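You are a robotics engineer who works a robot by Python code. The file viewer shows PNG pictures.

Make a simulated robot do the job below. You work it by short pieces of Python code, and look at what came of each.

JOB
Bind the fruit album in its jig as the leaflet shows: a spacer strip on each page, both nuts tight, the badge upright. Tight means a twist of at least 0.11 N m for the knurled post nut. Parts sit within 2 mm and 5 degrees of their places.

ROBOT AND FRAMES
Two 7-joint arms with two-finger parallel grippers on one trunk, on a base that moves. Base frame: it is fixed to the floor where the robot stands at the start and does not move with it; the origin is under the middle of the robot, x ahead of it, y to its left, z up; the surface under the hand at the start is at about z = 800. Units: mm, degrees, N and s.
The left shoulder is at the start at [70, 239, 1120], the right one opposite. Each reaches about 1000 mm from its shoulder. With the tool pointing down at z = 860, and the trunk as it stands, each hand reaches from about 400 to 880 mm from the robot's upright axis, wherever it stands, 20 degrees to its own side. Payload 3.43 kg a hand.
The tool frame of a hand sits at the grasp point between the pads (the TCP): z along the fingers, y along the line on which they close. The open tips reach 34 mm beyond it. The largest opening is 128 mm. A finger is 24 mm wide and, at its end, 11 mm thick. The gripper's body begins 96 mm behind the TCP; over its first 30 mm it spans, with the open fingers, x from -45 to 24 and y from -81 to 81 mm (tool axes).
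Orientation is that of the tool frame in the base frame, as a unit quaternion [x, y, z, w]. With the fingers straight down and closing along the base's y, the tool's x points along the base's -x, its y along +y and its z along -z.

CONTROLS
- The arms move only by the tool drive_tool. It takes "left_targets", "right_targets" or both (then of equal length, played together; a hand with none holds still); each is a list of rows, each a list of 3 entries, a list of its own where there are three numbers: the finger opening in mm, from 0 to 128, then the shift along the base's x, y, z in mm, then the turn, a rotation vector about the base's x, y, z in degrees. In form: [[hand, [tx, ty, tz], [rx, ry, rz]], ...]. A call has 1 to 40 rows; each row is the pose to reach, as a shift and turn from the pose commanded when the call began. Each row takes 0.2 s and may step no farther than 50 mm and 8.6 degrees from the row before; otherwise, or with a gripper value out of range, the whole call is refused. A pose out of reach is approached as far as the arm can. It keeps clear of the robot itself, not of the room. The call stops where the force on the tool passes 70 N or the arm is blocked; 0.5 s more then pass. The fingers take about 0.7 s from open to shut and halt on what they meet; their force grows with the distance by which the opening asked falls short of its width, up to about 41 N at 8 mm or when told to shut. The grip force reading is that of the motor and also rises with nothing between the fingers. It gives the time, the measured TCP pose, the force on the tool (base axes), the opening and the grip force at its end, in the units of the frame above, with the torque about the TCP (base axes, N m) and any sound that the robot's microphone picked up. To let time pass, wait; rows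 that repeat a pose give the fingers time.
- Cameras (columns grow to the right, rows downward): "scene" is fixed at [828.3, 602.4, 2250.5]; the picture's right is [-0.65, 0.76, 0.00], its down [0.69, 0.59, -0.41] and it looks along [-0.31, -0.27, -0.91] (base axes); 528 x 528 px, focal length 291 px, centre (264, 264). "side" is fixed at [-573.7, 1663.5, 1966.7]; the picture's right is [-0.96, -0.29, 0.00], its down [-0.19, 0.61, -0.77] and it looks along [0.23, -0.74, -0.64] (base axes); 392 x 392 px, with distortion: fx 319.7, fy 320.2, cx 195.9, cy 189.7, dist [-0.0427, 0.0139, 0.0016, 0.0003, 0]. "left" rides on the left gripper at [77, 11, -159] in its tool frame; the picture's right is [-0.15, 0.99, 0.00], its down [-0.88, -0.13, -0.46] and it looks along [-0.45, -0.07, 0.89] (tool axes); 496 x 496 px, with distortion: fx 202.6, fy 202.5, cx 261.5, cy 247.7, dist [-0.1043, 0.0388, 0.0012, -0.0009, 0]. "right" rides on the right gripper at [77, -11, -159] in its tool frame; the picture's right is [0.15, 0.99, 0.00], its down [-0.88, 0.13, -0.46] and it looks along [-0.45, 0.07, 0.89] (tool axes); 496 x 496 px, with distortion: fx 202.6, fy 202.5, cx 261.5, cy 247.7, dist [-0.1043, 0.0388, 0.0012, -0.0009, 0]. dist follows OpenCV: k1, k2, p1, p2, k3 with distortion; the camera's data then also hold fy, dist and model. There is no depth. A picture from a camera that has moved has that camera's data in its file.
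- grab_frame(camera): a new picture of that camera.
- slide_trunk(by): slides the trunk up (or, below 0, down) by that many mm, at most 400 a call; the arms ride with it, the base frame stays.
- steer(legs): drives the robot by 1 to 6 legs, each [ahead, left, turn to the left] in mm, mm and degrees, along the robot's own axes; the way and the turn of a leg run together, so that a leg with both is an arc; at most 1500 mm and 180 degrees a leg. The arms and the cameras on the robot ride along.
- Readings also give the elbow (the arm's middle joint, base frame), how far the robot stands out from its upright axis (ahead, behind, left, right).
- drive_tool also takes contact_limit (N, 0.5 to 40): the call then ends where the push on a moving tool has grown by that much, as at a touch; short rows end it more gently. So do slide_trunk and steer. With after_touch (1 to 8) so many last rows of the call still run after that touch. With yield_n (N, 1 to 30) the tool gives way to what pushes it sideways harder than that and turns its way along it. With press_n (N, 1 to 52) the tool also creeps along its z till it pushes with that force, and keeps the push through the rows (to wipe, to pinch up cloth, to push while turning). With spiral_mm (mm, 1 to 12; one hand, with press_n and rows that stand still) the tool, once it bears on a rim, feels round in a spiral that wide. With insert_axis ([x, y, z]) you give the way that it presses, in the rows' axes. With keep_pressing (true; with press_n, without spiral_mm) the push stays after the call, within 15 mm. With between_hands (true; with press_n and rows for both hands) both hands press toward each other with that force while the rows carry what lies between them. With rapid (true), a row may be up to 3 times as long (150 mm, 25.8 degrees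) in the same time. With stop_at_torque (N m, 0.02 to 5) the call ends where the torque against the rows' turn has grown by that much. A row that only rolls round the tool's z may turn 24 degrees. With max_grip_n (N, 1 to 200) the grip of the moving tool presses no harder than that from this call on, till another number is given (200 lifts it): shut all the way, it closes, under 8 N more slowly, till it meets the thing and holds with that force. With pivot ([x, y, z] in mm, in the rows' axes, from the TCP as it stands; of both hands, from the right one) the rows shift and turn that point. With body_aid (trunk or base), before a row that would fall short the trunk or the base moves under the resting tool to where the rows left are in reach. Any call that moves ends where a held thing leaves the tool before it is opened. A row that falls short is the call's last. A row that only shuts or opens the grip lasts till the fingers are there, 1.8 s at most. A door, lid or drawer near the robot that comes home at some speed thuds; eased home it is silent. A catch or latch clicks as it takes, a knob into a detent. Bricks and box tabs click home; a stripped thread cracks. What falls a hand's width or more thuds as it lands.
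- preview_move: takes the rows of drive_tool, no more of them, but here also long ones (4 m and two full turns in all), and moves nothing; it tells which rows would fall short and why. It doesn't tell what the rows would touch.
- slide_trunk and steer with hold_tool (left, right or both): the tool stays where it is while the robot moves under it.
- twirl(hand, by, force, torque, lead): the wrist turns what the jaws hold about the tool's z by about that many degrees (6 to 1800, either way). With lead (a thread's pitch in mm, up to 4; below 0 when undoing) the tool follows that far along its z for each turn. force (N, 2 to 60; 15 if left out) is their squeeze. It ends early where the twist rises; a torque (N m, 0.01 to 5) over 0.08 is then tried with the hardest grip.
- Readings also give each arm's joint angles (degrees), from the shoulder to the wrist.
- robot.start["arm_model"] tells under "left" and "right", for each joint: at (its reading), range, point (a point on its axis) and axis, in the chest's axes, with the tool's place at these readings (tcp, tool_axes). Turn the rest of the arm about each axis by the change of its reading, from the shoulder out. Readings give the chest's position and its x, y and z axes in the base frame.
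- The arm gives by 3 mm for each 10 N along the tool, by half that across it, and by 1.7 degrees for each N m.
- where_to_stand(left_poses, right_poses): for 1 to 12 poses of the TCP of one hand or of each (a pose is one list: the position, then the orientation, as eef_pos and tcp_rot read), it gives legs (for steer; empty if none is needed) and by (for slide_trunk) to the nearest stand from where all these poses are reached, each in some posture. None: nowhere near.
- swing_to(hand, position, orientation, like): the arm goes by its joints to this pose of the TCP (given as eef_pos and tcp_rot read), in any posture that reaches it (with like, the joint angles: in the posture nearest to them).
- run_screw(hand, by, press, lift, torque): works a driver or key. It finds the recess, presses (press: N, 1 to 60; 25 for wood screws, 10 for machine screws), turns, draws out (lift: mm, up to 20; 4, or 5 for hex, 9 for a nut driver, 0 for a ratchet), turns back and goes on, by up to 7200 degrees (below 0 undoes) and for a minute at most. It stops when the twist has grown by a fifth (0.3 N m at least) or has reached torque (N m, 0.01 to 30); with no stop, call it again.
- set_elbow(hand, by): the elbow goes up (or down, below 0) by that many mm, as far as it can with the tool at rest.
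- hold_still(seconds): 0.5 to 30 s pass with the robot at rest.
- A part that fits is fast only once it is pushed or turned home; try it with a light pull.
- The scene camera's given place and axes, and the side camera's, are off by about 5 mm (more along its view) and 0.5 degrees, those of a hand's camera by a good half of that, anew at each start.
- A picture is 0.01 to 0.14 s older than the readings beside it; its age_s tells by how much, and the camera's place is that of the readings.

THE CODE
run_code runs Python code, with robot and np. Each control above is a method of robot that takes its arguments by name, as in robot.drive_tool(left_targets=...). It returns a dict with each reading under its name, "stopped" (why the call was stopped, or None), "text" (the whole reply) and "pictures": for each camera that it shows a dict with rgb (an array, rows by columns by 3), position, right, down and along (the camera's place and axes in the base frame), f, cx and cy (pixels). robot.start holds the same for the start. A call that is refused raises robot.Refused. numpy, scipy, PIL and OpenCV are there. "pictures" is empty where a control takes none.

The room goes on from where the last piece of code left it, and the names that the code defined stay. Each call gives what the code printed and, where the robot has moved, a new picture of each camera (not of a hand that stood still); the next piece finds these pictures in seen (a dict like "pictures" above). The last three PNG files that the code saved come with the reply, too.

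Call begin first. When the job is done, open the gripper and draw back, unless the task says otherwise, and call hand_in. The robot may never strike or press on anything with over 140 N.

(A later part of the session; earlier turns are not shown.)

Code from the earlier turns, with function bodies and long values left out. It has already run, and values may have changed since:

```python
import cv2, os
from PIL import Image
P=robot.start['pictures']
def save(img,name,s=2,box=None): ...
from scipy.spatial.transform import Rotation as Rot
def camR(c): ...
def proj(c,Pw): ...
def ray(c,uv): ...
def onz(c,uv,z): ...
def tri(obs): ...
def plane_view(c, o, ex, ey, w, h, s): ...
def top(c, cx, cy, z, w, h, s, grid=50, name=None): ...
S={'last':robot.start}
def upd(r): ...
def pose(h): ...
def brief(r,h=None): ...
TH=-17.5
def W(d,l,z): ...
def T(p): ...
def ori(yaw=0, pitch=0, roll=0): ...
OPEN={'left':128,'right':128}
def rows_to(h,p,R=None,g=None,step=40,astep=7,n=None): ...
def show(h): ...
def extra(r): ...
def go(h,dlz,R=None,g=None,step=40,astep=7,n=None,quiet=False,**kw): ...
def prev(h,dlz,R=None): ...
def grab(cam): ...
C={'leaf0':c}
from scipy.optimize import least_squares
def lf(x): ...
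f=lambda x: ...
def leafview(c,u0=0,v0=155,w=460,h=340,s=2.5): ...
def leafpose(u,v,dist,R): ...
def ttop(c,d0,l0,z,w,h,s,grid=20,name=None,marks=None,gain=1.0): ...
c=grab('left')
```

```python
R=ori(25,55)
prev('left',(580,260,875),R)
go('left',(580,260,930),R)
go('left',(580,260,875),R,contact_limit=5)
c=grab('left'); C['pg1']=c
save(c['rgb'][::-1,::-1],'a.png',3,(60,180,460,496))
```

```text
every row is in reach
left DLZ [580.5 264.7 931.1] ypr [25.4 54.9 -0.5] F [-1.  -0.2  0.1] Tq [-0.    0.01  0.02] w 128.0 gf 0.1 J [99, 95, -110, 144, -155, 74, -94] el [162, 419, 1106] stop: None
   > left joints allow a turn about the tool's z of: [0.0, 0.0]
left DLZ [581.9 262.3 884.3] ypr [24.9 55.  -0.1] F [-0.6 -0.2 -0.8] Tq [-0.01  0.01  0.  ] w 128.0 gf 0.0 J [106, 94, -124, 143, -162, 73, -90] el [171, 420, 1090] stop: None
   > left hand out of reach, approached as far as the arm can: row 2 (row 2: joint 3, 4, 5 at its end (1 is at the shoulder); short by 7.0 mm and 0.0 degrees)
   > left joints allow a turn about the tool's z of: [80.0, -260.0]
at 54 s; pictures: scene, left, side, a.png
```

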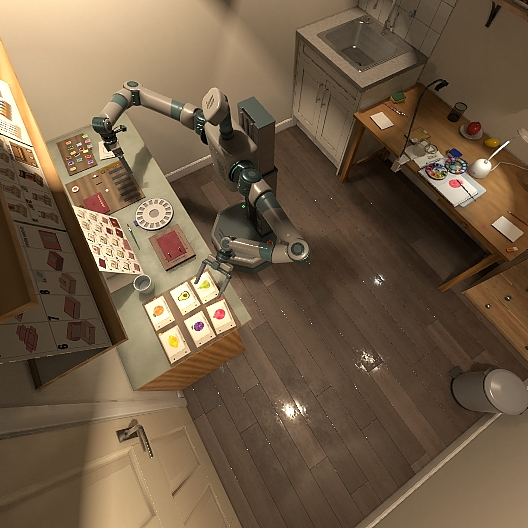

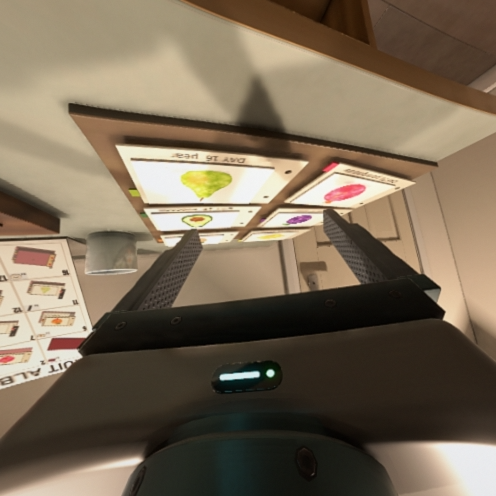

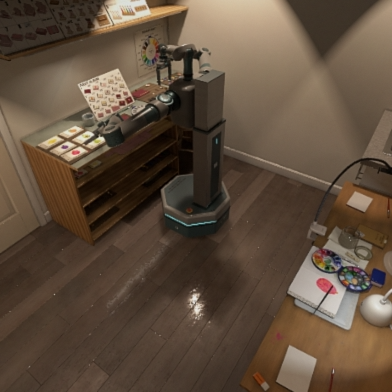

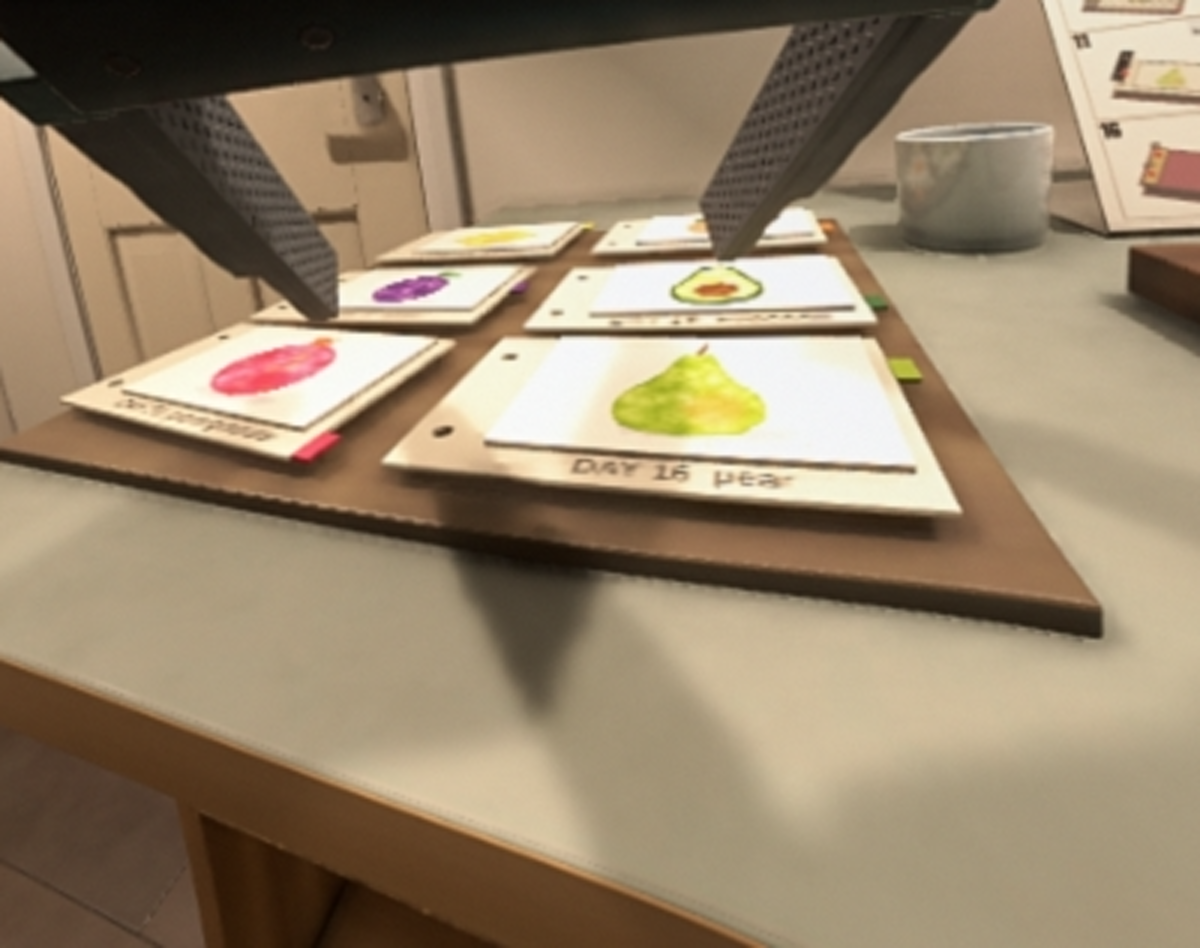

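```python
print(tri([(P['left'],(221,110)),(P['right'],(311,144))]),tri([(P['left'],(271,105)),(P['right'],(359,151))]))
go('left',(620,240,960),ori(0,20))
go('left',(640,200,960),ori(0,0))
for i in range(3):
    r=upd(robot.drive_tool(left_targets=[[128,[0,0,0],[0,0,0]]]*2)); show('left')
print(r['text'])
print(r['left_eef_pos'], r['left_tcp_rot'])
for i in range(3):
    c=grab('left'); print(c['position'],c['along'],c['right'],c['age_s'])
```

```text
(array([ 266.1976592 , -126.03825419,  243.54308598]), [array([-0.1,  0.9]), array([ 0.4, -0.7])]) (array([268.9218889 , 100.07081491, 253.84541484]), [array([ 0.3, -2.6]), array([-1.3,  2. ])])
left DLZ [617.6 240.9 956.9] ypr [ 0.  19.7 -0.2] F [-0.2 -0.2  0.1] Tq [ 0.01 -0.01 -0.01] w 128.0 gf 0.0 J [116, 83, -106, 119, -94, 81, -144] el [246, 408, 1134] stop: None
   > left joints allow a turn about the tool's z of: [20.0, -310.0]
left DLZ [639.1 199.5 960.4] ypr [ 0.  -0.2  0.3] F [ 0.1  0.6 -0.8] Tq [-0.02  0.02 -0.02] w 128.0 gf 0.1 J [116, 68, -110, 106, -80, 92, -144] el [345, 372, 1186] stop: None
   > left joints allow a turn about the tool's z of: [20.0, -320.0]
left DLZ [641.  198.5 961.7] ypr [-0.1  0.1  0.4] F [ 0.5 -0.4 -1.1] Tq [-0.   -0.03 -0.01] w 128.0 gf 0.0 J [116, 67, -110, 105, -80, 92, -144] el [349, 371, 1183] stop: None
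left DLZ [640.7 198.4 961.6] ypr [-0.1  0.1  0.4] F [ 0.7 -1.  -0.2] Tq [ 0.   -0.01  0.  ] w 128.0 gf 0.3 J [116, 68, -110, 105, -80, 92, -144] el [346, 371, 1184] stop: None
left DLZ [640.7 198.5 961.6] ypr [ 0.  -0.   0.2] F [-0.3 -0.2  0. ] Tq [ 0.01 -0.02  0.01] w 128.0 gf 0.0 J [116, 68, -110, 105, -80, 92, -144] el [346, 371, 1184] stop: None
time_s: 58.3
left_eef_pos: [670.7, -3.3, 961.6]
left_tcp_rot: [0.152, 0.988, 0.002, 0.0]
left_force: [-0.3, -0.1, 0.0]
left_mean force: [-0.2, 0.16, 0.14]
left_torque: [0.0, -0.02, 0.01]
left_grip_width: 128.0
left_gripper_force: 0.0
left_joint angles: [115.8, 67.5, -109.5, 105.4, -79.9, 91.8, -143.7]
left_elbow: [442.1, 250.0, 1183.5]
right_eef_pos: [437.4, -769.7, 993.7]
right_tcp_rot: [0.152, 0.988, 0.0, 0.001]
right_force: [0.5, 0.4, 0.2]
right_mean force: [0.05, 0.02, -0.39]
right_torque: [0.0, 0.0, 0.02]
right_grip_width: 128.2
right_gripper_force: 0.0
right_joint angles: [102.3, 58.8, -86.8, 109.4, -79.6, 100.5, -128.1]
right_elbow: [141.8, -927.1, 1161.7]
left joints allow a turn about the tool's z of: [20.0, -320.0]
trunk travel left (down, up): [-588.0, 352.0]
robot x, y, heading: [16.7, -267.0, -17.3]
stands out: [602.0, 299.0, 702.0, 664.0]
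chest position: [22.6, -271.2, 1109.7]
chest axes: [[0.9542, -0.2991, -0.0035], [0.2991, 0.9542, -0.0003], [0.0034, -0.0008, 1.0]]
[670.7, -3.3, 961.6] [0.152, 0.988, 0.002, 0.0]
[ 599.    32.1 1120.6] [ 0.4115 -0.1956 -0.8902] [0.4374 0.8993 0.0047] 0.042
[ 599.    32.1 1120.6] [ 0.4115 -0.1956 -0.8902] [0.4374 0.8993 0.0047] 0.042
[ 599.    32.1 1120.6] [ 0.4115 -0.1956 -0.8902] [0.4374 0.8993 0.0047] 0.042
at 58 s; pictures: scene, left, side
```

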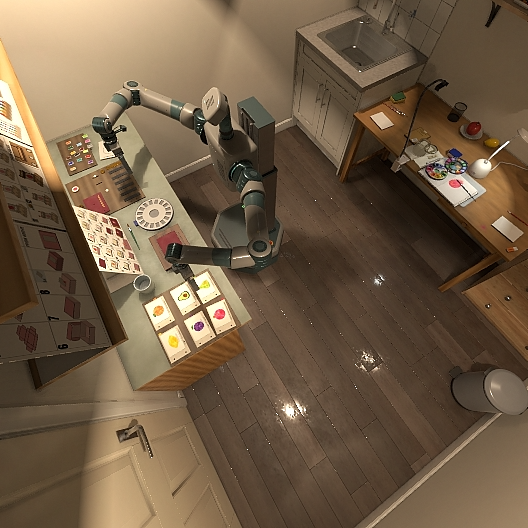

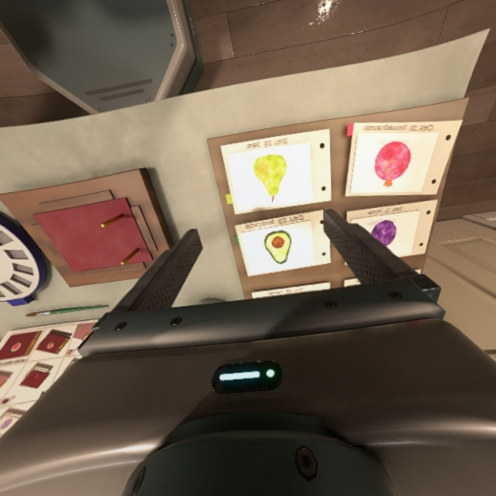

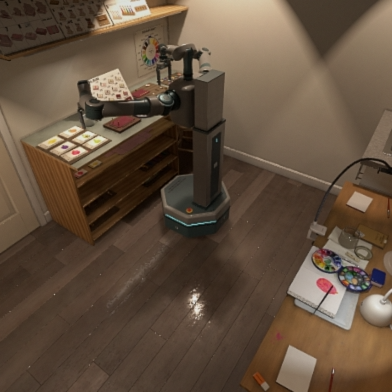

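```python
def go(h,dlz,R=None,g=None,step=40,astep=7,n=None,quiet=False,hold=2,**kw):
    if g is not None: OPEN[h]=g
    rows=rows_to(h,W(*dlz),R,g,step,astep,n)
    rows=rows+[rows[-1]]*min(hold,40-len(rows))
    r=upd(robot.drive_tool(**{h+'_targets':rows},**kw))
    if not quiet or r['stopped'] or 'out of reach' in r['text']: show(h); extra(r)
    return r
def extra(r):
    for ln in r['text'].split('\n'):
        k=ln.split(':')[0]
        if k not in robot.start and 'joints allow' not in k and 'mean force' not in k: print('   >',ln)
def base():
    r=S['last']; b=r['robot x, y, heading']; return np.append(T([b[0],b[1],0])[:2],b[2]-TH)
def drive(d,l):
    b=base(); v=Rot.from_euler('z',-b[2],degrees=True).apply([d-b[0],l-b[1],0])
    r=upd(robot.steer(legs=[[float(v[0]),float(v[1]),float(-b[2])]])); print('base',base().round(1),r['stopped']); extra(r)
drive(125,-110)
CAL={'left':[],'right':[]}
for dlz,o in [((700,310,900),(0,0)),((760,330,950),(0,-15)),((640,250,900),(20,15)),((720,330,900),(50,0)),((700,380,900),(90,0)),((700,330,950),(90,-15)),((660,330,900),(135,0)),((620,310,900),(180,0)),((660,310,950),(180,-15)),((640,250,900),(225,0)),((680,230,900),(270,0)),((680,260,950),(270,-15))]:
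    # turn in steps so that the wrist goes the same way round
    go('left',dlz,ori(*o),quiet=True,hold=3)
    CAL['left'].append(grab('left'))
    show('left')
ims=[cv2.resize(c['rgb'][:340],None,fx=0.6,fy=0.6,interpolation=cv2.INTER_AREA) for c in CAL['left']]
Image.fromarray(np.vstack([np.hstack(ims[i:i+4]) for i in (0,4,8)])).save('a.png')
```

```text
base [ 132.8 -117.6   -0.3] None
left DLZ [701.  311.1 900.4] ypr [-0.2  0.1  0.1] F [-0.3  0.6  0.6] Tq [-0.03 -0.05 -0.02] w 128.0 gf 0.1 J [108, 64, -110, 104, -83, 84, -142] el [414, 491, 1168] stop: None
left DLZ [756.9 327.7 950.4] ypr [  0.1 -15.2  -0.1] F [-0.5  0.2  0.8] Tq [-0.01 -0.    0.  ] w 128.0 gf 0.1 J [109, 49, -111, 74, -70, 100, -157] el [494, 426, 1191] stop: None
left DLZ [639.3 250.2 902. ] ypr [20.  15.3  0. ] F [-0.4 -0.5  0. ] Tq [-0.02  0.02 -0.01] w 128.0 gf 0.0 J [112, 67, -113, 130, -101, 80, -97] el [386, 509, 1171] stop: None
left DLZ [720.1 328.9 897.7] ypr [50.  -0.1 -0.1] F [ 0.5 -0.3 -0.2] Tq [-0.    0.01  0.03] w 128.0 gf 0.1 J [110, 62, -113, 98, -82, 83, -97] el [421, 489, 1171] stop: None
left DLZ [702.8 380.  901.5] ypr [90.1  0.  -0.2] F [ 0.2 -0.8  0.3] Tq [ 0.01 -0.04  0.  ] w 128.0 gf 0.1 J [111, 67, -114, 97, -83, 84, -62] el [384, 508, 1167] stop: None
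left DLZ [698.6 330.5 948.6] ypr [ 90.  -15.1   0.1] F [-0.6 -0.6  0.1] Tq [-0.02 -0.03 -0.02] w 128.0 gf 0.2 J [113, 68, -111, 95, -68, 84, -65] el [378, 510, 1170] stop: None
left DLZ [658.5 330.4 898.5] ypr [1.348e+02 2.000e-01 1.000e-01] F [0.7 0.2 0. ] Tq [ 0.02 -0.04  0.  ] w 128.0 gf 0.1 J [114, 69, -117, 110, -83, 84, -7] el [374, 512, 1171] stop: None
left DLZ [623.6 309.5 900.8] ypr [-179.6   -0.     0. ] F [-1.1  0.2 -0.2] Tq [-0.    0.01  0.02] w 128.0 gf 0.1 J [117, 71, -118, 118, -84, 84, 44] el [356, 518, 1166] stop: None
left DLZ [659.3 309.9 952.3] ypr [179.7 -15.   -0.2] F [ 0.2 -0.5 -0.1] Tq [-0.   -0.02 -0.02] w 128.0 gf 0.0 J [120, 74, -114, 121, -92, 80, 46] el [333, 527, 1175] stop: None
left DLZ [639.5 252.  896.6] ypr [-135.   -0.    0.] F [-0.6 -0.5 -0.6] Tq [-0.01 -0.   -0.01] w 128.0 gf 0.1 J [115, 63, -117, 119, -83, 80, 97] el [406, 495, 1186] stop: None
left DLZ [678.6 229.2 902.4] ypr [-90.2  -0.3   0. ] F [ 0.2 -1.  -0.6] Tq [0.02 0.01 0.03] w 128.0 gf 0.1 J [115, 57, -118, 112, -80, 78, 141] el [443, 466, 1200] stop: None
left DLZ [678.1 258.4 951.8] ypr [-90.  -14.9   0.1] F [ 0.9  0.5 -0.1] Tq [-0.    0.01 -0.01] w 128.0 gf 0.1 J [121, 52, -121, 112, -84, 90, 145] el [451, 446, 1243] stop: None
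at 82 s; pictures: scene, right, left, side, a.png
```

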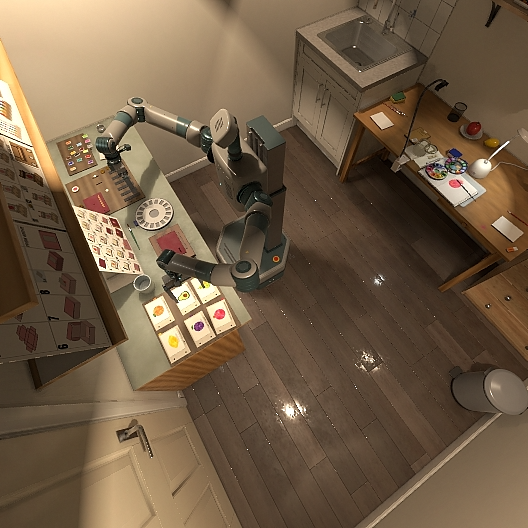

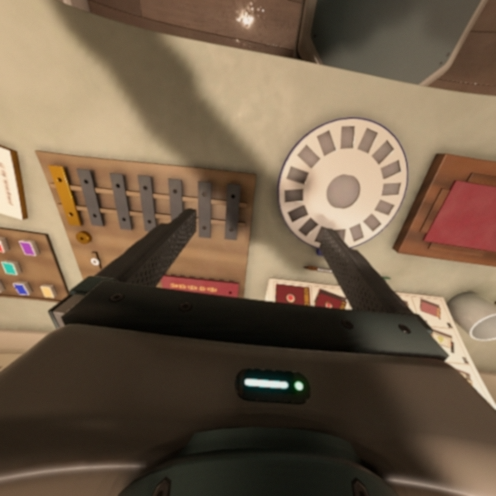

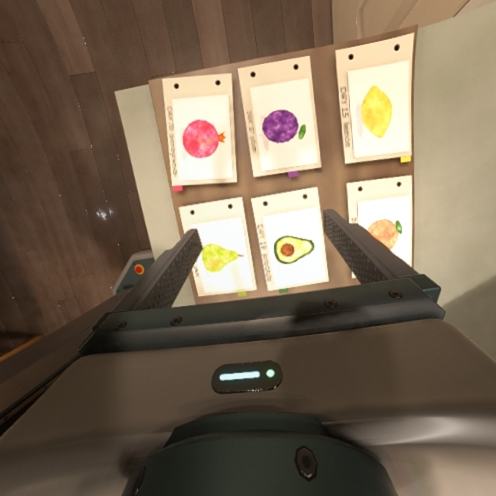

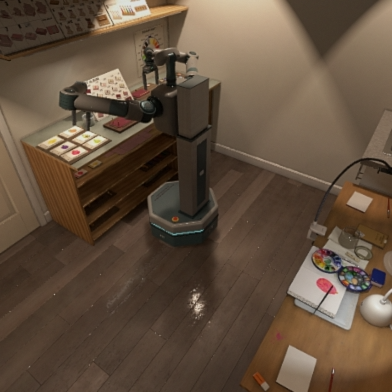

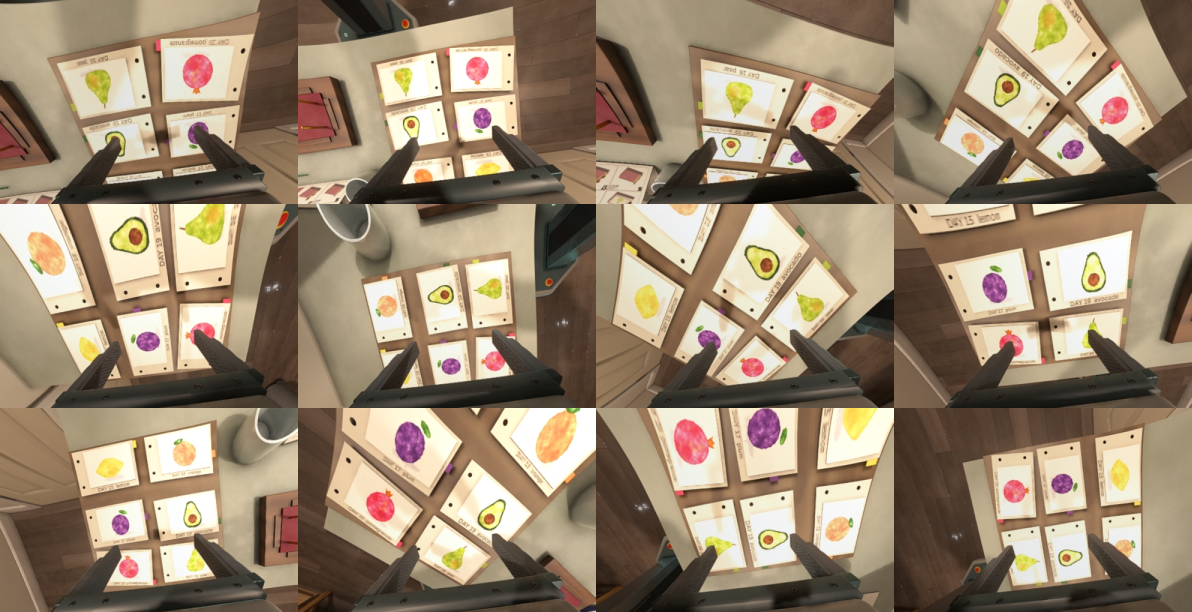

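```python
from scipy import ndimage as ndi
COR={'left':np.zeros(6),'right':np.zeros(6)}
def fix(c,x):
    # x: rotvec (deg) and shift (mm) in the camera's own axes
    M=camR(c).T; M=Rot.from_matrix(M).as_matrix()
    M2=M@Rot.from_rotvec(x[:3],degrees=True).as_matrix()
    d=dict(c); d['position']=c['position']+M@x[3:]; d['right'],d['down'],d['along']=M2[:,0],M2[:,1],M2[:,2]
    return d
def blob(c,dlz,rad=3.2,search=8,s=6,sign=-1):
    w=2*(search+rad+4)
    uv=proj(c,W(*dlz))[0]
    if not(8<uv[0]<488 and 8<uv[1]<488): return None
    im=ttop(c,dlz[0],dlz[1],dlz[2],w,w,s,grid=0).astype(float).mean(2)
    n=im.shape[0]
    g=ndi.gaussian_filter(im,rad*s*0.6)-ndi.gaussian_filter(im,rad*s*1.6)
    yy,xx=np.mgrid[:n,:n]; m=np.hypot(xx-n/2,yy-n/2)<search*s
    i=np.argmax(np.where(m,sign*g,-1e9)); cy,cx=divmod(i,n)
    for it in range(5):
        rr=np.hypot(xx-cx,yy-cy)/s
        ring=im[(rr>rad+1.6)&(rr<rad+3)]; bg=np.median(ring); fg=np.median(im[rr<rad*0.5])
        con=sign*(fg-bg)
        if con<=3: return None
        wgt=np.clip((sign*(im-bg)/con-0.3)/0.4,0,1)*(rr<rad+2)
        if wgt.sum()==0: return None
        cx=(wgt*xx).sum()/wgt.sum(); cy=(wgt*yy).sum()/wgt.sum()
    d=dlz[0]-(cy-n/2)/s; l=dlz[1]-(cx-n/2)/s
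    return dict(p=np.array([d,l,dlz[2]]),uv=proj(c,W(d,l,dlz[2]))[0],con=con,bg=bg,rs=ring.std(),r=np.sqrt(wgt.sum()/np.pi)/s)
ttop(CAL['left'][11],730,330,812,420,440,2.5,name='a.png')
```

```text
at 82 s; pictures: a.png
```

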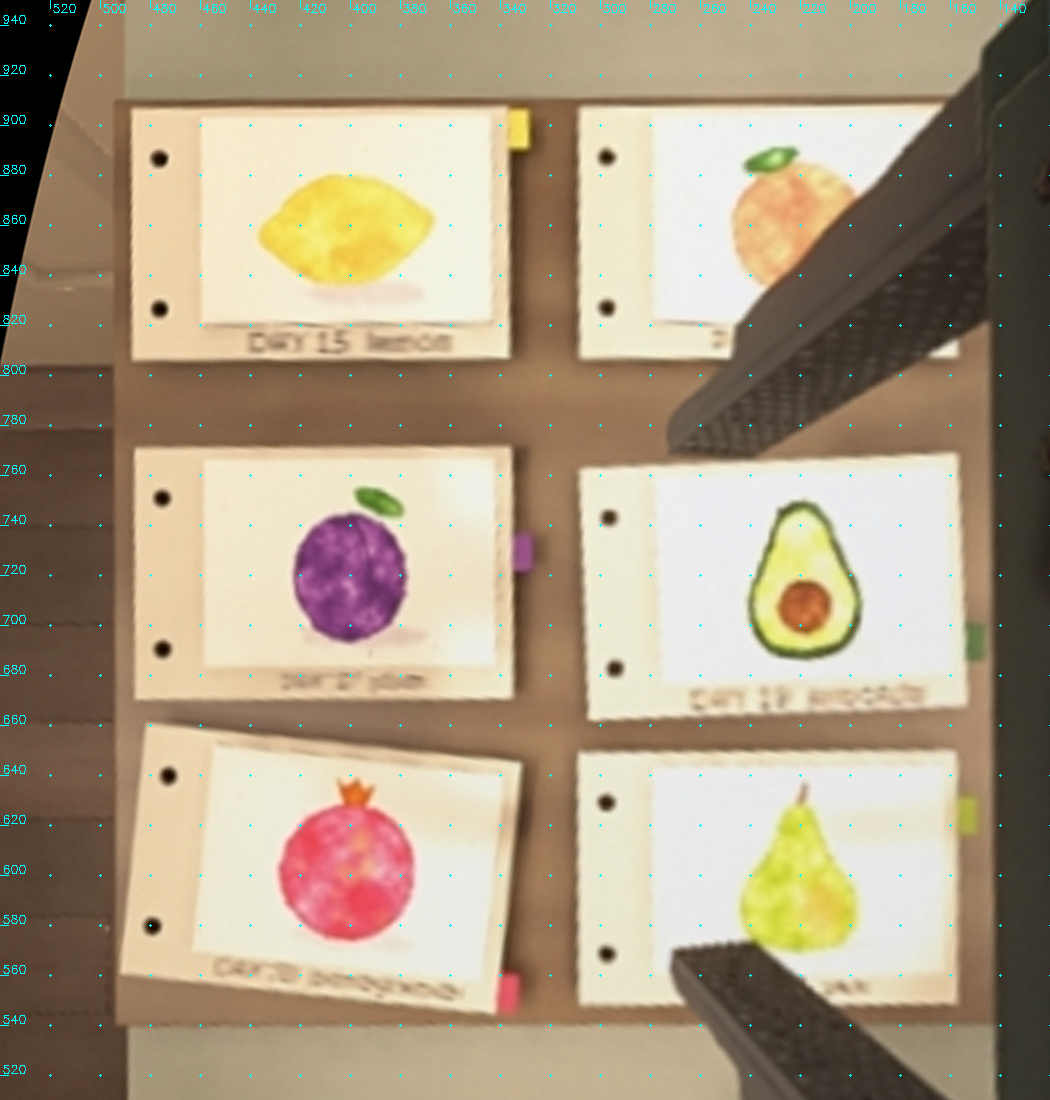

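```python
H0=np.array([[579.5,479,812],[639.5,472.5,812],[682.5,294,812],[743,296.5,812],[827,297,812],[887,297.5,812],[690,475,812],[751,475,812],[568,297,812],[629,297.5,812],[826,476,812],[886,476,812]],float)
def collect(views,pts,x,search,minbg=130,**kw):
    ob=[]
    for i,c in enumerate(views):
        cc=fix(c,x)
        for j,p in enumerate(pts):
            b=blob(cc,p,search=search,**kw)
            if b and b['bg']>minbg and b['con']>0.35*b['bg'] and b['rs']<0.09*b['bg'] and 2<b['r']<4.2: ob.append((i,j,b['uv']))
    return ob
def bundle(views,pts,ob,x0,perview=True):
    n=len(pts); m=len(views)
    def f(v):
        x=v[:6]; Pp=v[6:6+3*n].reshape(n,3); pv=v[6+3*n:].reshape(m,6)
        cs=[fix(c,x+pv[i]*perview) for i,c in enumerate(views)]
        res=[(proj(cs[i],W(*Pp[j]))[0]-uv)/0.2 for i,j,uv in ob]
        return np.concatenate(res+[(pv/np.array([.1,.1,.1,.3,.3,.3])).ravel(),(Pp-pts).ravel()/30,x/np.array([.5,.5,.5,4,4,4])])
    s=least_squares(f,np.concatenate([x0,pts.ravel(),np.zeros(6*m)]),loss='soft_l1',f_scale=2)
    cov=np.linalg.inv(s.jac.T@s.jac)
    print('x',s.x[:6].round(2),'+-',np.sqrt(np.diag(cov)[:6]).round(2),'rms px',(0.2*s.fun[:2*len(ob)].std()).round(3),len(ob))
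    return s.x[:6],s.x[6:6+3*n].reshape(n,3),s.x[6+3*n:].reshape(m,6)
ob=collect(CAL['left'],H0,COR['left'],8)
x,H1,pv=bundle(CAL['left'],H0,ob,np.zeros(6))
ob=collect(CAL['left'],H1,x,3)
x,H1,pv=bundle(CAL['left'],H1,ob,x)
print(H1.round(2)); print(pv.round(2)); print(np.linalg.norm(H1[::2]-H1[1::2],axis=1).round(2))
COR['left']=x
```

```text
x [ 0.15  0.14  0.21  1.32  1.13 -1.05] +- [0.06 0.08 0.16 0.23 0.62 1.33] rms px 0.069 95
x [ 0.15  0.14  0.22  1.33  1.16 -1.12] +- [0.06 0.08 0.16 0.23 0.62 1.33] rms px 0.069 95
[[583.16 477.19 817.07]
 [642.75 470.66 817.04]
 [684.61 293.2  816.82]
 [744.56 295.28 816.64]
 [828.18 295.67 816.42]
 [888.07 295.73 816.56]
 [693.01 472.98 816.84]
 [752.97 472.88 817.02]
 [571.77 296.85 817.49]
 [631.59 296.9  817.35]
 [827.34 472.67 818.64]
 [886.64 472.36 819.03]]
[[-0.1   0.11  0.09  0.35  0.15  0.08]
 [-0.   -0.06 -0.02  0.02 -0.25  0.64]
 [ 0.02  0.   -0.12  0.08 -0.07  0.19]
 [ 0.12 -0.   -0.06 -0.33 -0.18 -0.48]
 [-0.06  0.09  0.07  0.36  0.02  0.32]
 [-0.04 -0.   -0.01 -0.02  0.03  0.16]
 [-0.01 -0.06 -0.08 -0.58 -0.08  0.38]
 [ 0.08  0.05  0.03  0.12 -0.16 -0.17]
 [ 0.06 -0.03  0.02  0.07 -0.01 -0.36]
 [-0.17  0.02  0.04  0.1   0.17  0.24]
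 [ 0.09 -0.04  0.   -0.17 -0.01 -0.49]
 [-0.02 -0.06  0.03 -0.09  0.49 -0.72]]
[59.94 59.99 59.89 59.97 59.82 59.3 ]
at 82 s; pictures: none, as the robot has not moved
```

```python
NOM={}
def toolcam(h,c):
    # camera model in the tool's own frame
    sgn=1 if h=='left' else -1
    if h not in NOM:
        Rm=(Rot.from_euler('z',sgn*8.4,degrees=True))
        c0=robot.start['pictures'][h]
        Rs=[];ps=[]
        for cc,pp,qq in POSELOG[h]:
            Rt=Rot.from_quat(qq); Rs.append(Rt.inv()*Rot.from_matrix(camR(cc).T)); ps.append(Rt.inv().apply(cc['position']-pp))
        NOM[h]=(Rot.concatenate(Rs).mean(),np.mean(ps,0))
    Rn,pn=NOM[h]; M=Rn.as_matrix()
    d=dict(c); d['position']=pn; d['right'],d['down'],d['along']=M[:,0],M[:,1],M[:,2]
    return fix(d,COR[h])
POSELOG={'left':[],'right':[]}
def look(h):
    r=robot.grab_frame(camera=h); c=r['pictures'][h]
    rr=r if h+'_eef_pos' in r else S['last']
    POSELOG[h].append((c,np.array(rr[h+'_eef_pos']),rr[h+'_tcp_rot']))
    cc=fix(c,COR[h]); cc['raw']=c; cc['tcp']=np.array(rr[h+'_eef_pos']); cc['R']=Rot.from_quat(rr[h+'_tcp_rot'])
    return cc
print(robot.grab_frame(camera='left').keys())
c=look('left')
tc=toolcam('left',c); print(NOM['left'][0].as_matrix().round(4),NOM['left'][1].round(2))
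def gridim(im,s,o,step=5):
    im=np.clip(255*(im/255.)**0.6,0,255).astype(np.uint8).copy(); H,Wd=im.shape[:2]
    for a in np.arange(-200,200,step):
        for b in np.arange(-200,200,step):
            u=int(round(Wd/2+(a-o[0])*s)); v=int(round(H/2+(b-o[1])*s))
            if 0<=u<Wd and 0<=v<H: cv2.circle(im,(u,v),1,(255,0,0) if (a==0 or b==0) else (0,255,255),-1)
    return im
a=gridim(plane_view(tc,[0,64,10],[1,0,0],[0,0,1],50,70,8),8,(0,10))
b=gridim(plane_view(tc,[0,-64,10],[1,0,0],[0,0,1],50,70,8),8,(0,10))
d=gridim(plane_view(tc,[12,70,10],[0,1,0],[0,0,1],50,70,8),8,(70,10))
Image.fromarray(np.hstack([a,b,d])).save('a.png')
```

```text
dict_keys(['stopped', 'text', 'taken', 'pictures'])
[[-1.430e-01 -8.805e-01 -4.519e-01]
 [ 9.897e-01 -1.271e-01 -6.550e-02]
 [ 2.000e-04 -4.566e-01  8.897e-01]] [  77.48   10.61 -156.94]
at 82 s; pictures: a.png
```

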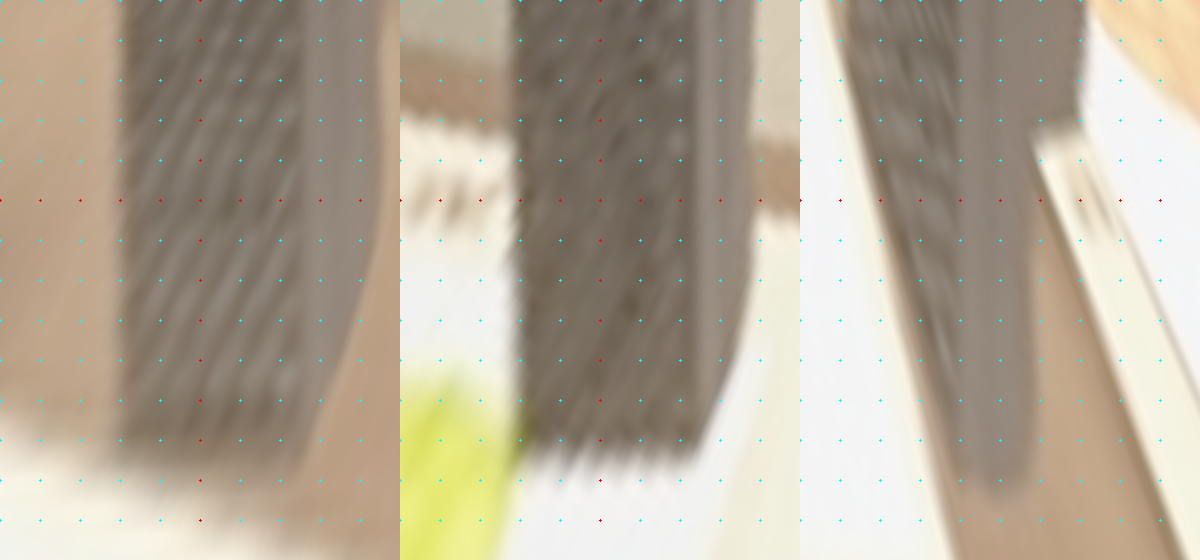

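```python
r=upd(robot.hold_still(seconds=1)); show('left')
POSELOG={'left':[],'right':[]}; NOM={}
for h in ('left','right'):
    c=look(h); POSELOG[h].append((robot.start['pictures'][h],np.array(robot.start[h+'_eef_pos']),robot.start[h+'_tcp_rot']))
    for cc,pp,qq in POSELOG[h]:
        Rt=Rot.from_quat(qq); print(h,(Rt.inv()*Rot.from_matrix(camR(cc).T)).as_euler('ZXZ',degrees=True).round(2),Rt.inv().apply(cc['position']-pp).round(2))
J=[]
def settle(t=0.5): return upd(robot.hold_still(seconds=t))
for dlz,o in [((650,-75,930),(-90,0)),((650,-20,930),(-90,0)),((650,-140,930),(-90,0)),((650,-60,930),(-135,0)),((620,-30,930),(180,0)),((650,-30,930),(135,0))]:
    go('left',dlz,ori(*o),quiet=True); settle(); show('left')
    J.append(look('left')); cc,pp,qq=POSELOG['left'][-1]; Rt=Rot.from_quat(qq); print('  ',(Rt.inv()*Rot.from_matrix(camR(cc).T)).as_euler('ZXZ',degrees=True).round(2),Rt.inv().apply(cc['position']-pp).round(2))
ims=[ttop(c,650,-50,825,200,200,2) for c in J]
Image.fromarray(np.vstack([np.hstack(ims[:3]),np.hstack(ims[3:])])).save('a.png')
```

```text
left DLZ [678.2 258.7 951.8] ypr [-90.  -14.9   0.1] F [-0.1 -0.6 -0.7] Tq [-0.01 -0.   -0.01] w 128.0 gf 0.0 J [121, 52, -121, 112, -84, 90, 144] el [451, 446, 1243] stop: None
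left [-81.75  27.17 179.98] [  77.5    10.61 -157.04]
left [-81.34  27.06 179.8 ] [  78.47   12.78 -159.57]
right [ -98.54   27.21 -179.77] [  76.77  -12.9  -160.75]
right [-98.22  27.1  179.72] [  76.62  -11.38 -161.37]
left DLZ [650.8 -71.7 928.1] ypr [-89.7   0.1  -0.1] F [0.3 0.2 0.1] Tq [-0.   -0.02  0.01] w 128.0 gf 0.0 J [116, 20, -114, 112, -71, 68, 173] el [576, 239, 1283] stop: None
   [ -81.6    27.03 -179.95] [  76.46    9.82 -159.24]
left DLZ [650.8 -19.3 931.2] ypr [-90.3   0.1   0.1] F [ 0.2  0.1 -0.6] Tq [-0.01 -0.03  0.03] w 128.0 gf 0.1 J [118, 26, -117, 115, -72, 68, 169] el [558, 286, 1283] stop: None
   [-81.55  26.97 179.81] [  74.55   11.21 -160.17]
left DLZ [ 652.2 -143.2  927.5] ypr [-89.7  -0.1  -0.2] F [-0.3  0.2  0.2] Tq [-0.01 -0.   -0.03] w 128.0 gf 0.1 J [120, 8, -118, 105, -64, 63, 173] el [580, 157, 1310] stop: None
   [ -81.75   27.06 -179.77] [  76.15    9.16 -158.75]
left DLZ [650. -60. 930.] ypr [-134.8   -0.     0. ] F [ 0.3 -0.  -0.4] Tq [-0.03  0.01 -0.02] w 128.0 gf 0.1 J [117, 21, -115, 113, -71, 68, 127] el [572, 248, 1281] stop: None
   [ -81.57   27.16 -179.91] [  76.17    9.77 -160.  ]
left DLZ [618.2 -28.6 930.9] ypr [ 1.798e+02 -0.000e+00  1.000e-01] F [-0.5 -0.2 -0.7] Tq [-0.02  0.   -0.02] w 128.0 gf 0.1 J [115, 28, -111, 120, -75, 72, 87] el [564, 290, 1265] stop: None
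   [-81.49  27.03 179.88] [  75.84   11.48 -160.55]
left DLZ [649.6 -31.  929.5] ypr [135.2   0.2  -0. ] F [-0.7 -0.3 -0.4] Tq [-0.01  0.01 -0.01] w 128.0 gf 0.1 J [111, 27, -107, 115, -76, 76, 38] el [571, 295, 1243] stop: None
   [ -81.65   27.05 -179.97] [  75.7    12.37 -160.62]
at 97 s; pictures: scene, left, side, a.png
```

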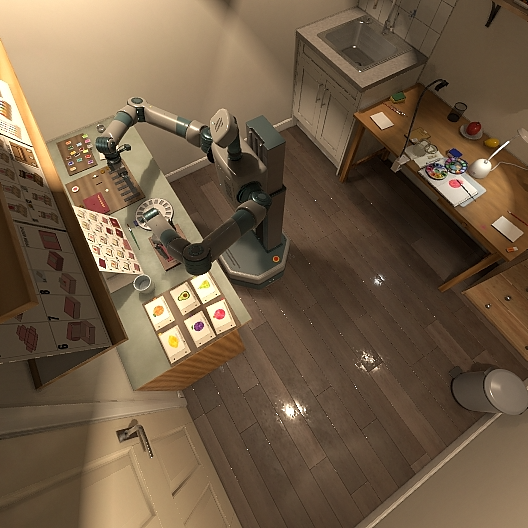

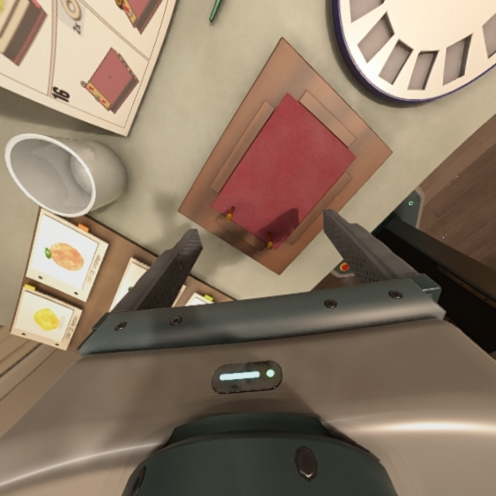

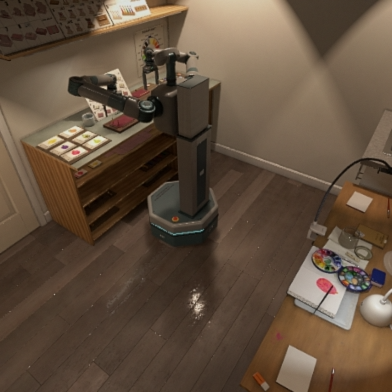

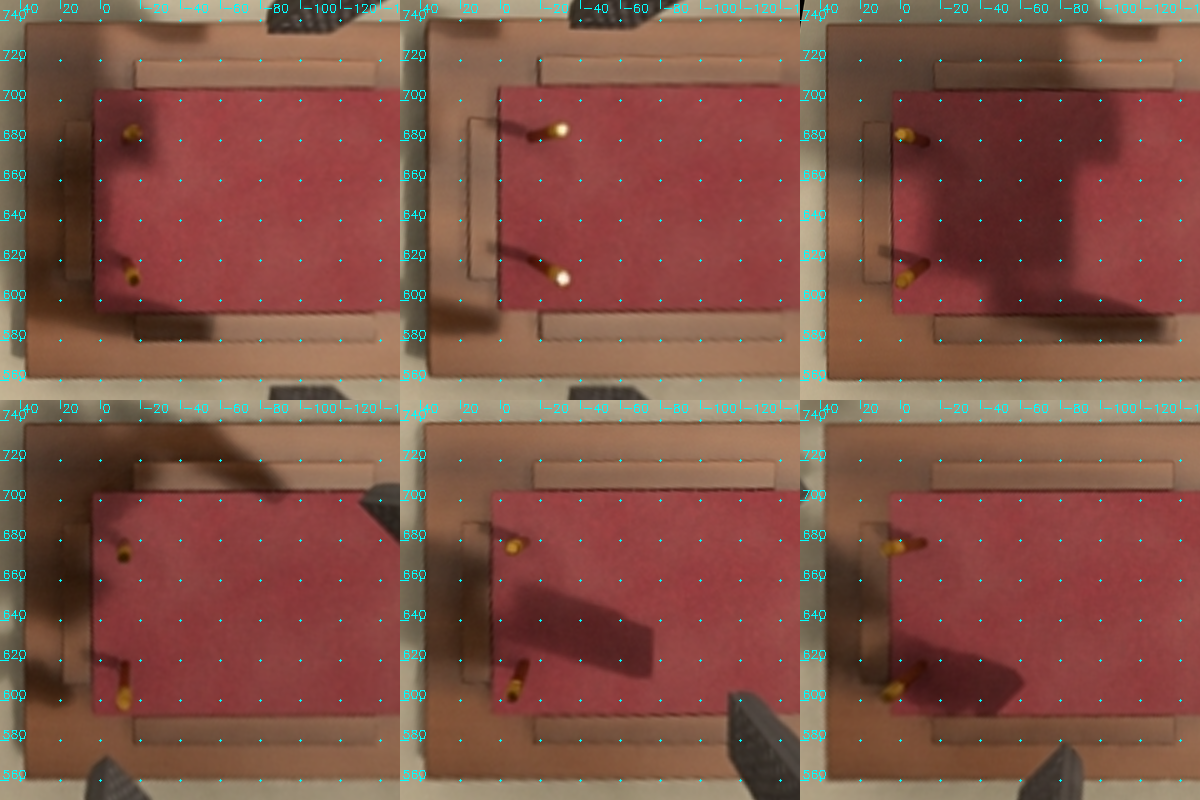

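```python
tcpr=np.array([[701,311.1,900.4,-.2,.1,.1],[756.9,327.7,950.4,.1,-15.2,-.1],[639.3,250.2,902,20,15.3,0],[720.1,328.9,897.7,50,-.1,-.1],[702.8,380,901.5,90.1,0,-.2],[698.6,330.5,948.6,90,-15.1,.1],[658.5,330.4,898.5,134.8,.2,.1],[623.6,309.5,900.8,-179.6,0,0],[659.3,309.9,952.3,179.7,-15,-.2],[639.5,252,896.6,-135,0,0],[678.6,229.2,902.4,-90.2,-.3,0],[678.1,258.4,951.8,-90,-14.9,.1]])
NOM={'left':(Rot.from_euler('ZXZ',[-81.6,27.05,180],degrees=True),np.array([76.5,11,-159.3])),'right':(Rot.from_euler('ZXZ',[-98.4,27.05,180],degrees=True),np.array([76.5,-11,-159.3]))}
def camfrom(h,c,p,R):
    M=(R*NOM[h][0]).as_matrix(); d=dict(c); d['position']=p+R.apply(NOM[h][1]); d['right'],d['down'],d['along']=M[:,0],M[:,1],M[:,2]; return d
def tcpfrom(h,c):
    R=Rot.from_matrix(camR(c).T)*NOM[h][0].inv(); return c['position']-R.apply(NOM[h][1]),R
V2=[camfrom('left',c,W(*t[:3]),ori(*t[3:])) for c,t in zip(CAL['left'],tcpr)]
def bundle2(views,pts,ob,x0,sr=0.3,st=2):
    n=len(pts); m=len(views)
    def f(v):
        x=v[:6]; Pp=v[6:6+3*n].reshape(n,3); pv=v[6+3*n:].reshape(m,6)
        cs=[fix(c,x+pv[i]) for i,c in enumerate(views)]
        res=[(proj(cs[i],W(*Pp[j]))[0]-uv)/0.08 for i,j,uv in ob]
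        return np.concatenate(res+[(pv/np.array([sr]*3+[st]*3)).ravel(),(Pp-pts).ravel()/30,x/np.array([.5,.5,.5,4,4,4])])
    s=least_squares(f,np.concatenate([x0,pts.ravel(),np.zeros(6*m)]),loss='soft_l1',f_scale=3)
    cov=np.linalg.inv(s.jac.T@s.jac)
    pv=s.x[6+3*n:].reshape(m,6)
    print('x',s.x[:6].round(2),'+-',np.sqrt(np.diag(cov)[:6]).round(2),'rms px',(0.08*s.fun[:2*len(ob)].std()).round(3),len(ob),'pv std',pv.std(0).round(2))
    return s.x[:6],s.x[6:6+3*n].reshape(n,3),pv
xa,Ha,pva=bundle2(CAL['left'],H1,ob,x); print(pva.round(2))
xb,Hb,pvb=bundle2(V2,H1,ob,x); print(pvb.round(2))
print(Ha.round(1)); print((Hb-Ha).round(1))
```

```text
x [ 0.09  0.14  0.15  1.4   0.67 -0.56] +- [0.1  0.15 0.31 0.6  1.26 2.93] rms px 0.039 95 pv std [0.05 0.06 0.05 0.59 0.49 0.62]
[[-0.04 -0.    0.04  0.97  0.48 -0.13]
 [-0.   -0.05  0.    0.05 -0.48  1.01]
 [-0.02  0.03 -0.15  0.07 -0.24  0.25]
 [-0.01  0.1  -0.01 -0.84 -0.69 -0.85]
 [-0.06 -0.01  0.04  0.99 -0.09  0.46]
 [-0.02  0.    0.01 -0.02  0.14  0.62]
 [ 0.09  0.03 -0.04 -1.14  0.27  0.54]
 [ 0.05  0.11  0.04 -0.08 -0.36 -0.35]
 [-0.   -0.07  0.02  0.38 -0.29 -0.59]
 [-0.07  0.02  0.04  0.15  0.45  0.45]
 [ 0.05 -0.01  0.04 -0.34 -0.15 -0.85]
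 [ 0.08 -0.1   0.02  0.16  1.15 -0.69]]
x [ 0.03  0.13  0.14  1.64  0.27 -0.15] +- [0.1  0.15 0.31 0.6  1.26 2.93] rms px 0.039 95 pv std [0.07 0.05 0.08 0.69 0.78 0.84]
[[-0.05 -0.03  0.07 -1.32 -1.16 -1.43]
 [ 0.   -0.07  0.06  0.3   0.71 -0.29]
 [ 0.01 -0.03 -0.07  0.66 -0.21  0.59]
 [ 0.07  0.04 -0.05 -0.21  0.64  0.78]
 [-0.2   0.04  0.12  0.68 -1.08  0.65]
 [-0.04 -0.   -0.   -0.42  0.58 -0.35]
 [ 0.03  0.1  -0.09 -0.33  0.2  -1.5 ]
 [ 0.06 -0.01  0.15 -0.22  1.46 -0.84]
 [ 0.06 -0.01 -0.01 -0.12 -0.29  0.19]
 [ 0.04  0.06 -0.03  0.96  0.56  0.41]
 [ 0.04  0.    0.01 -0.69 -0.58  0.55]
 [-0.   -0.05 -0.13  1.11 -0.75  1.14]]
[[583.1 477.  816.6]
 [642.6 470.5 816.5]
 [684.6 293.2 816.5]
 [744.5 295.4 816.5]
 [827.8 295.8 816.5]
 [887.  295.9 817.3]
 [692.8 472.9 816.4]
 [752.8 472.9 816.4]
 [571.9 296.8 816.9]
 [631.6 296.9 816.9]
 [827.5 473.3 817.2]
 [887.  473.1 817.5]]
[[ 2.1 -1.1  1. ]
 [ 1.8 -1.   1. ]
 [ 1.6 -0.   1.1]
 [ 1.3 -0.   1.1]
 [ 0.8  0.   1.1]
 [ 0.4  0.1  1.1]
 [ 1.5 -1.   0.9]
 [ 1.2 -1.   0.9]
 [ 2.3 -0.1  1.1]
 [ 1.9 -0.1  1.1]
 [ 0.7 -0.9  0.9]
 [ 0.4 -0.9  0.9]]
at 97 s; pictures: none, as the robot has not moved
```

```python
def look(h):
    c=robot.grab_frame(camera=h)['pictures'][h]; rr=S['last']
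    p1,R1=tcpfrom(h,c); p2,R2=np.array(rr[h+'_eef_pos']),Rot.from_quat(rr[h+'_tcp_rot'])
    if np.linalg.norm(p1-p2)>5: print('!! readings differ',(p1-p2).round(1))
    p=0.55*p1+0.45*p2; R=Rot.concatenate([R1,R2]).mean([0.6,0.4])
    cc=fix(camfrom(h,c,p,R),COR[h]); cc['raw']=c; cc['tcp']=p; cc['R']=R; cc['h']=h; cc['w']=rr[h+'_grip_width']
    return cc
def refresh(c,h='left'):
    p1,R1=tcpfrom(h,c['raw']); p2,R2=c['tcp'],c['R']
    p=0.55*p1+0.45*p2; R=Rot.concatenate([R1,R2]).mean([0.6,0.4])
    cc=fix(camfrom(h,c['raw'],p,R),COR[h]); cc['raw']=c['raw']; cc['tcp']=p; cc['R']=R; cc['h']=h; return cc
COR['left']=(xa+xb)/2
J=[refresh(c) for c in J]
def pix(c,d,l,z): return proj(c,W(d,l,z))[0]
p,e=tri([(J[1],pix(J[1],685.5,-31,825)),(J[2],pix(J[2],683,-2,825)),(J[4],pix(J[4],677,-6.5,825))]); print(T(p),e)
go('left',(650,-60,960),ori(180,0),quiet=True)
go('left',(650,-60,960),ori(-100,0),quiet=True)
prev('left',(650,-86,890),ori(-100,58))
```

```text
[680.25306478 -14.08872253 876.29734547] [array([-0.9, -0. ]), array([ 1.1, -1.3]), array([ 0.9, -0.2])]
every row is in reach
at 102 s; pictures: scene, left, side
```

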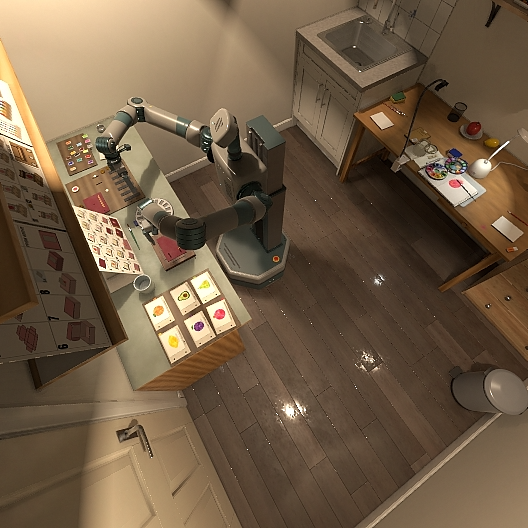

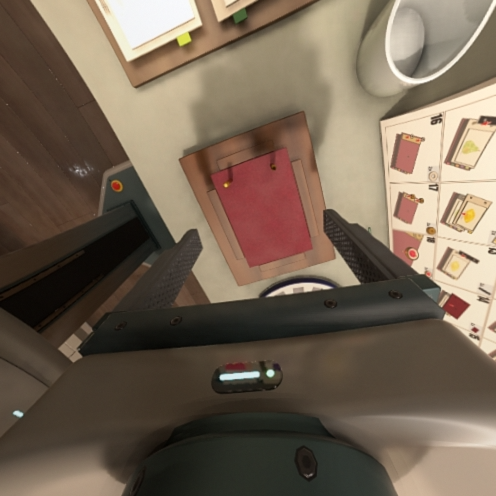

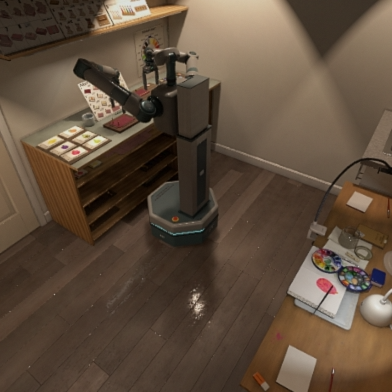

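```python
R=ori(-100,58)
go('left',(640,-86,950),R,quiet=True)
go('left',(640,-96,885),R,contact_limit=5); settle()
c=look('left'); C['post0']=c; print(T(c['position']))
im=plane_view(c,W(650,-14,850),W(-1,0,0),W(0,0,-1),110,80,10)
Image.fromarray(gridim(im,10,(0,0),10)).save('a.png')
```

```text
left DLZ [640.2 -95.7 881.6] ypr [-99.8  58.4  -0.1] F [-0.8  0.4  0.1] Tq [-0.    0.01  0.  ] w 128.0 gf 0.0 J [86, 44, -101, 113, -49, 34, 119] el [529, 401, 1080] stop: None
[682.9983859   74.70445474 901.14779965]
at 108 s; pictures: scene, left, side, a.png
```

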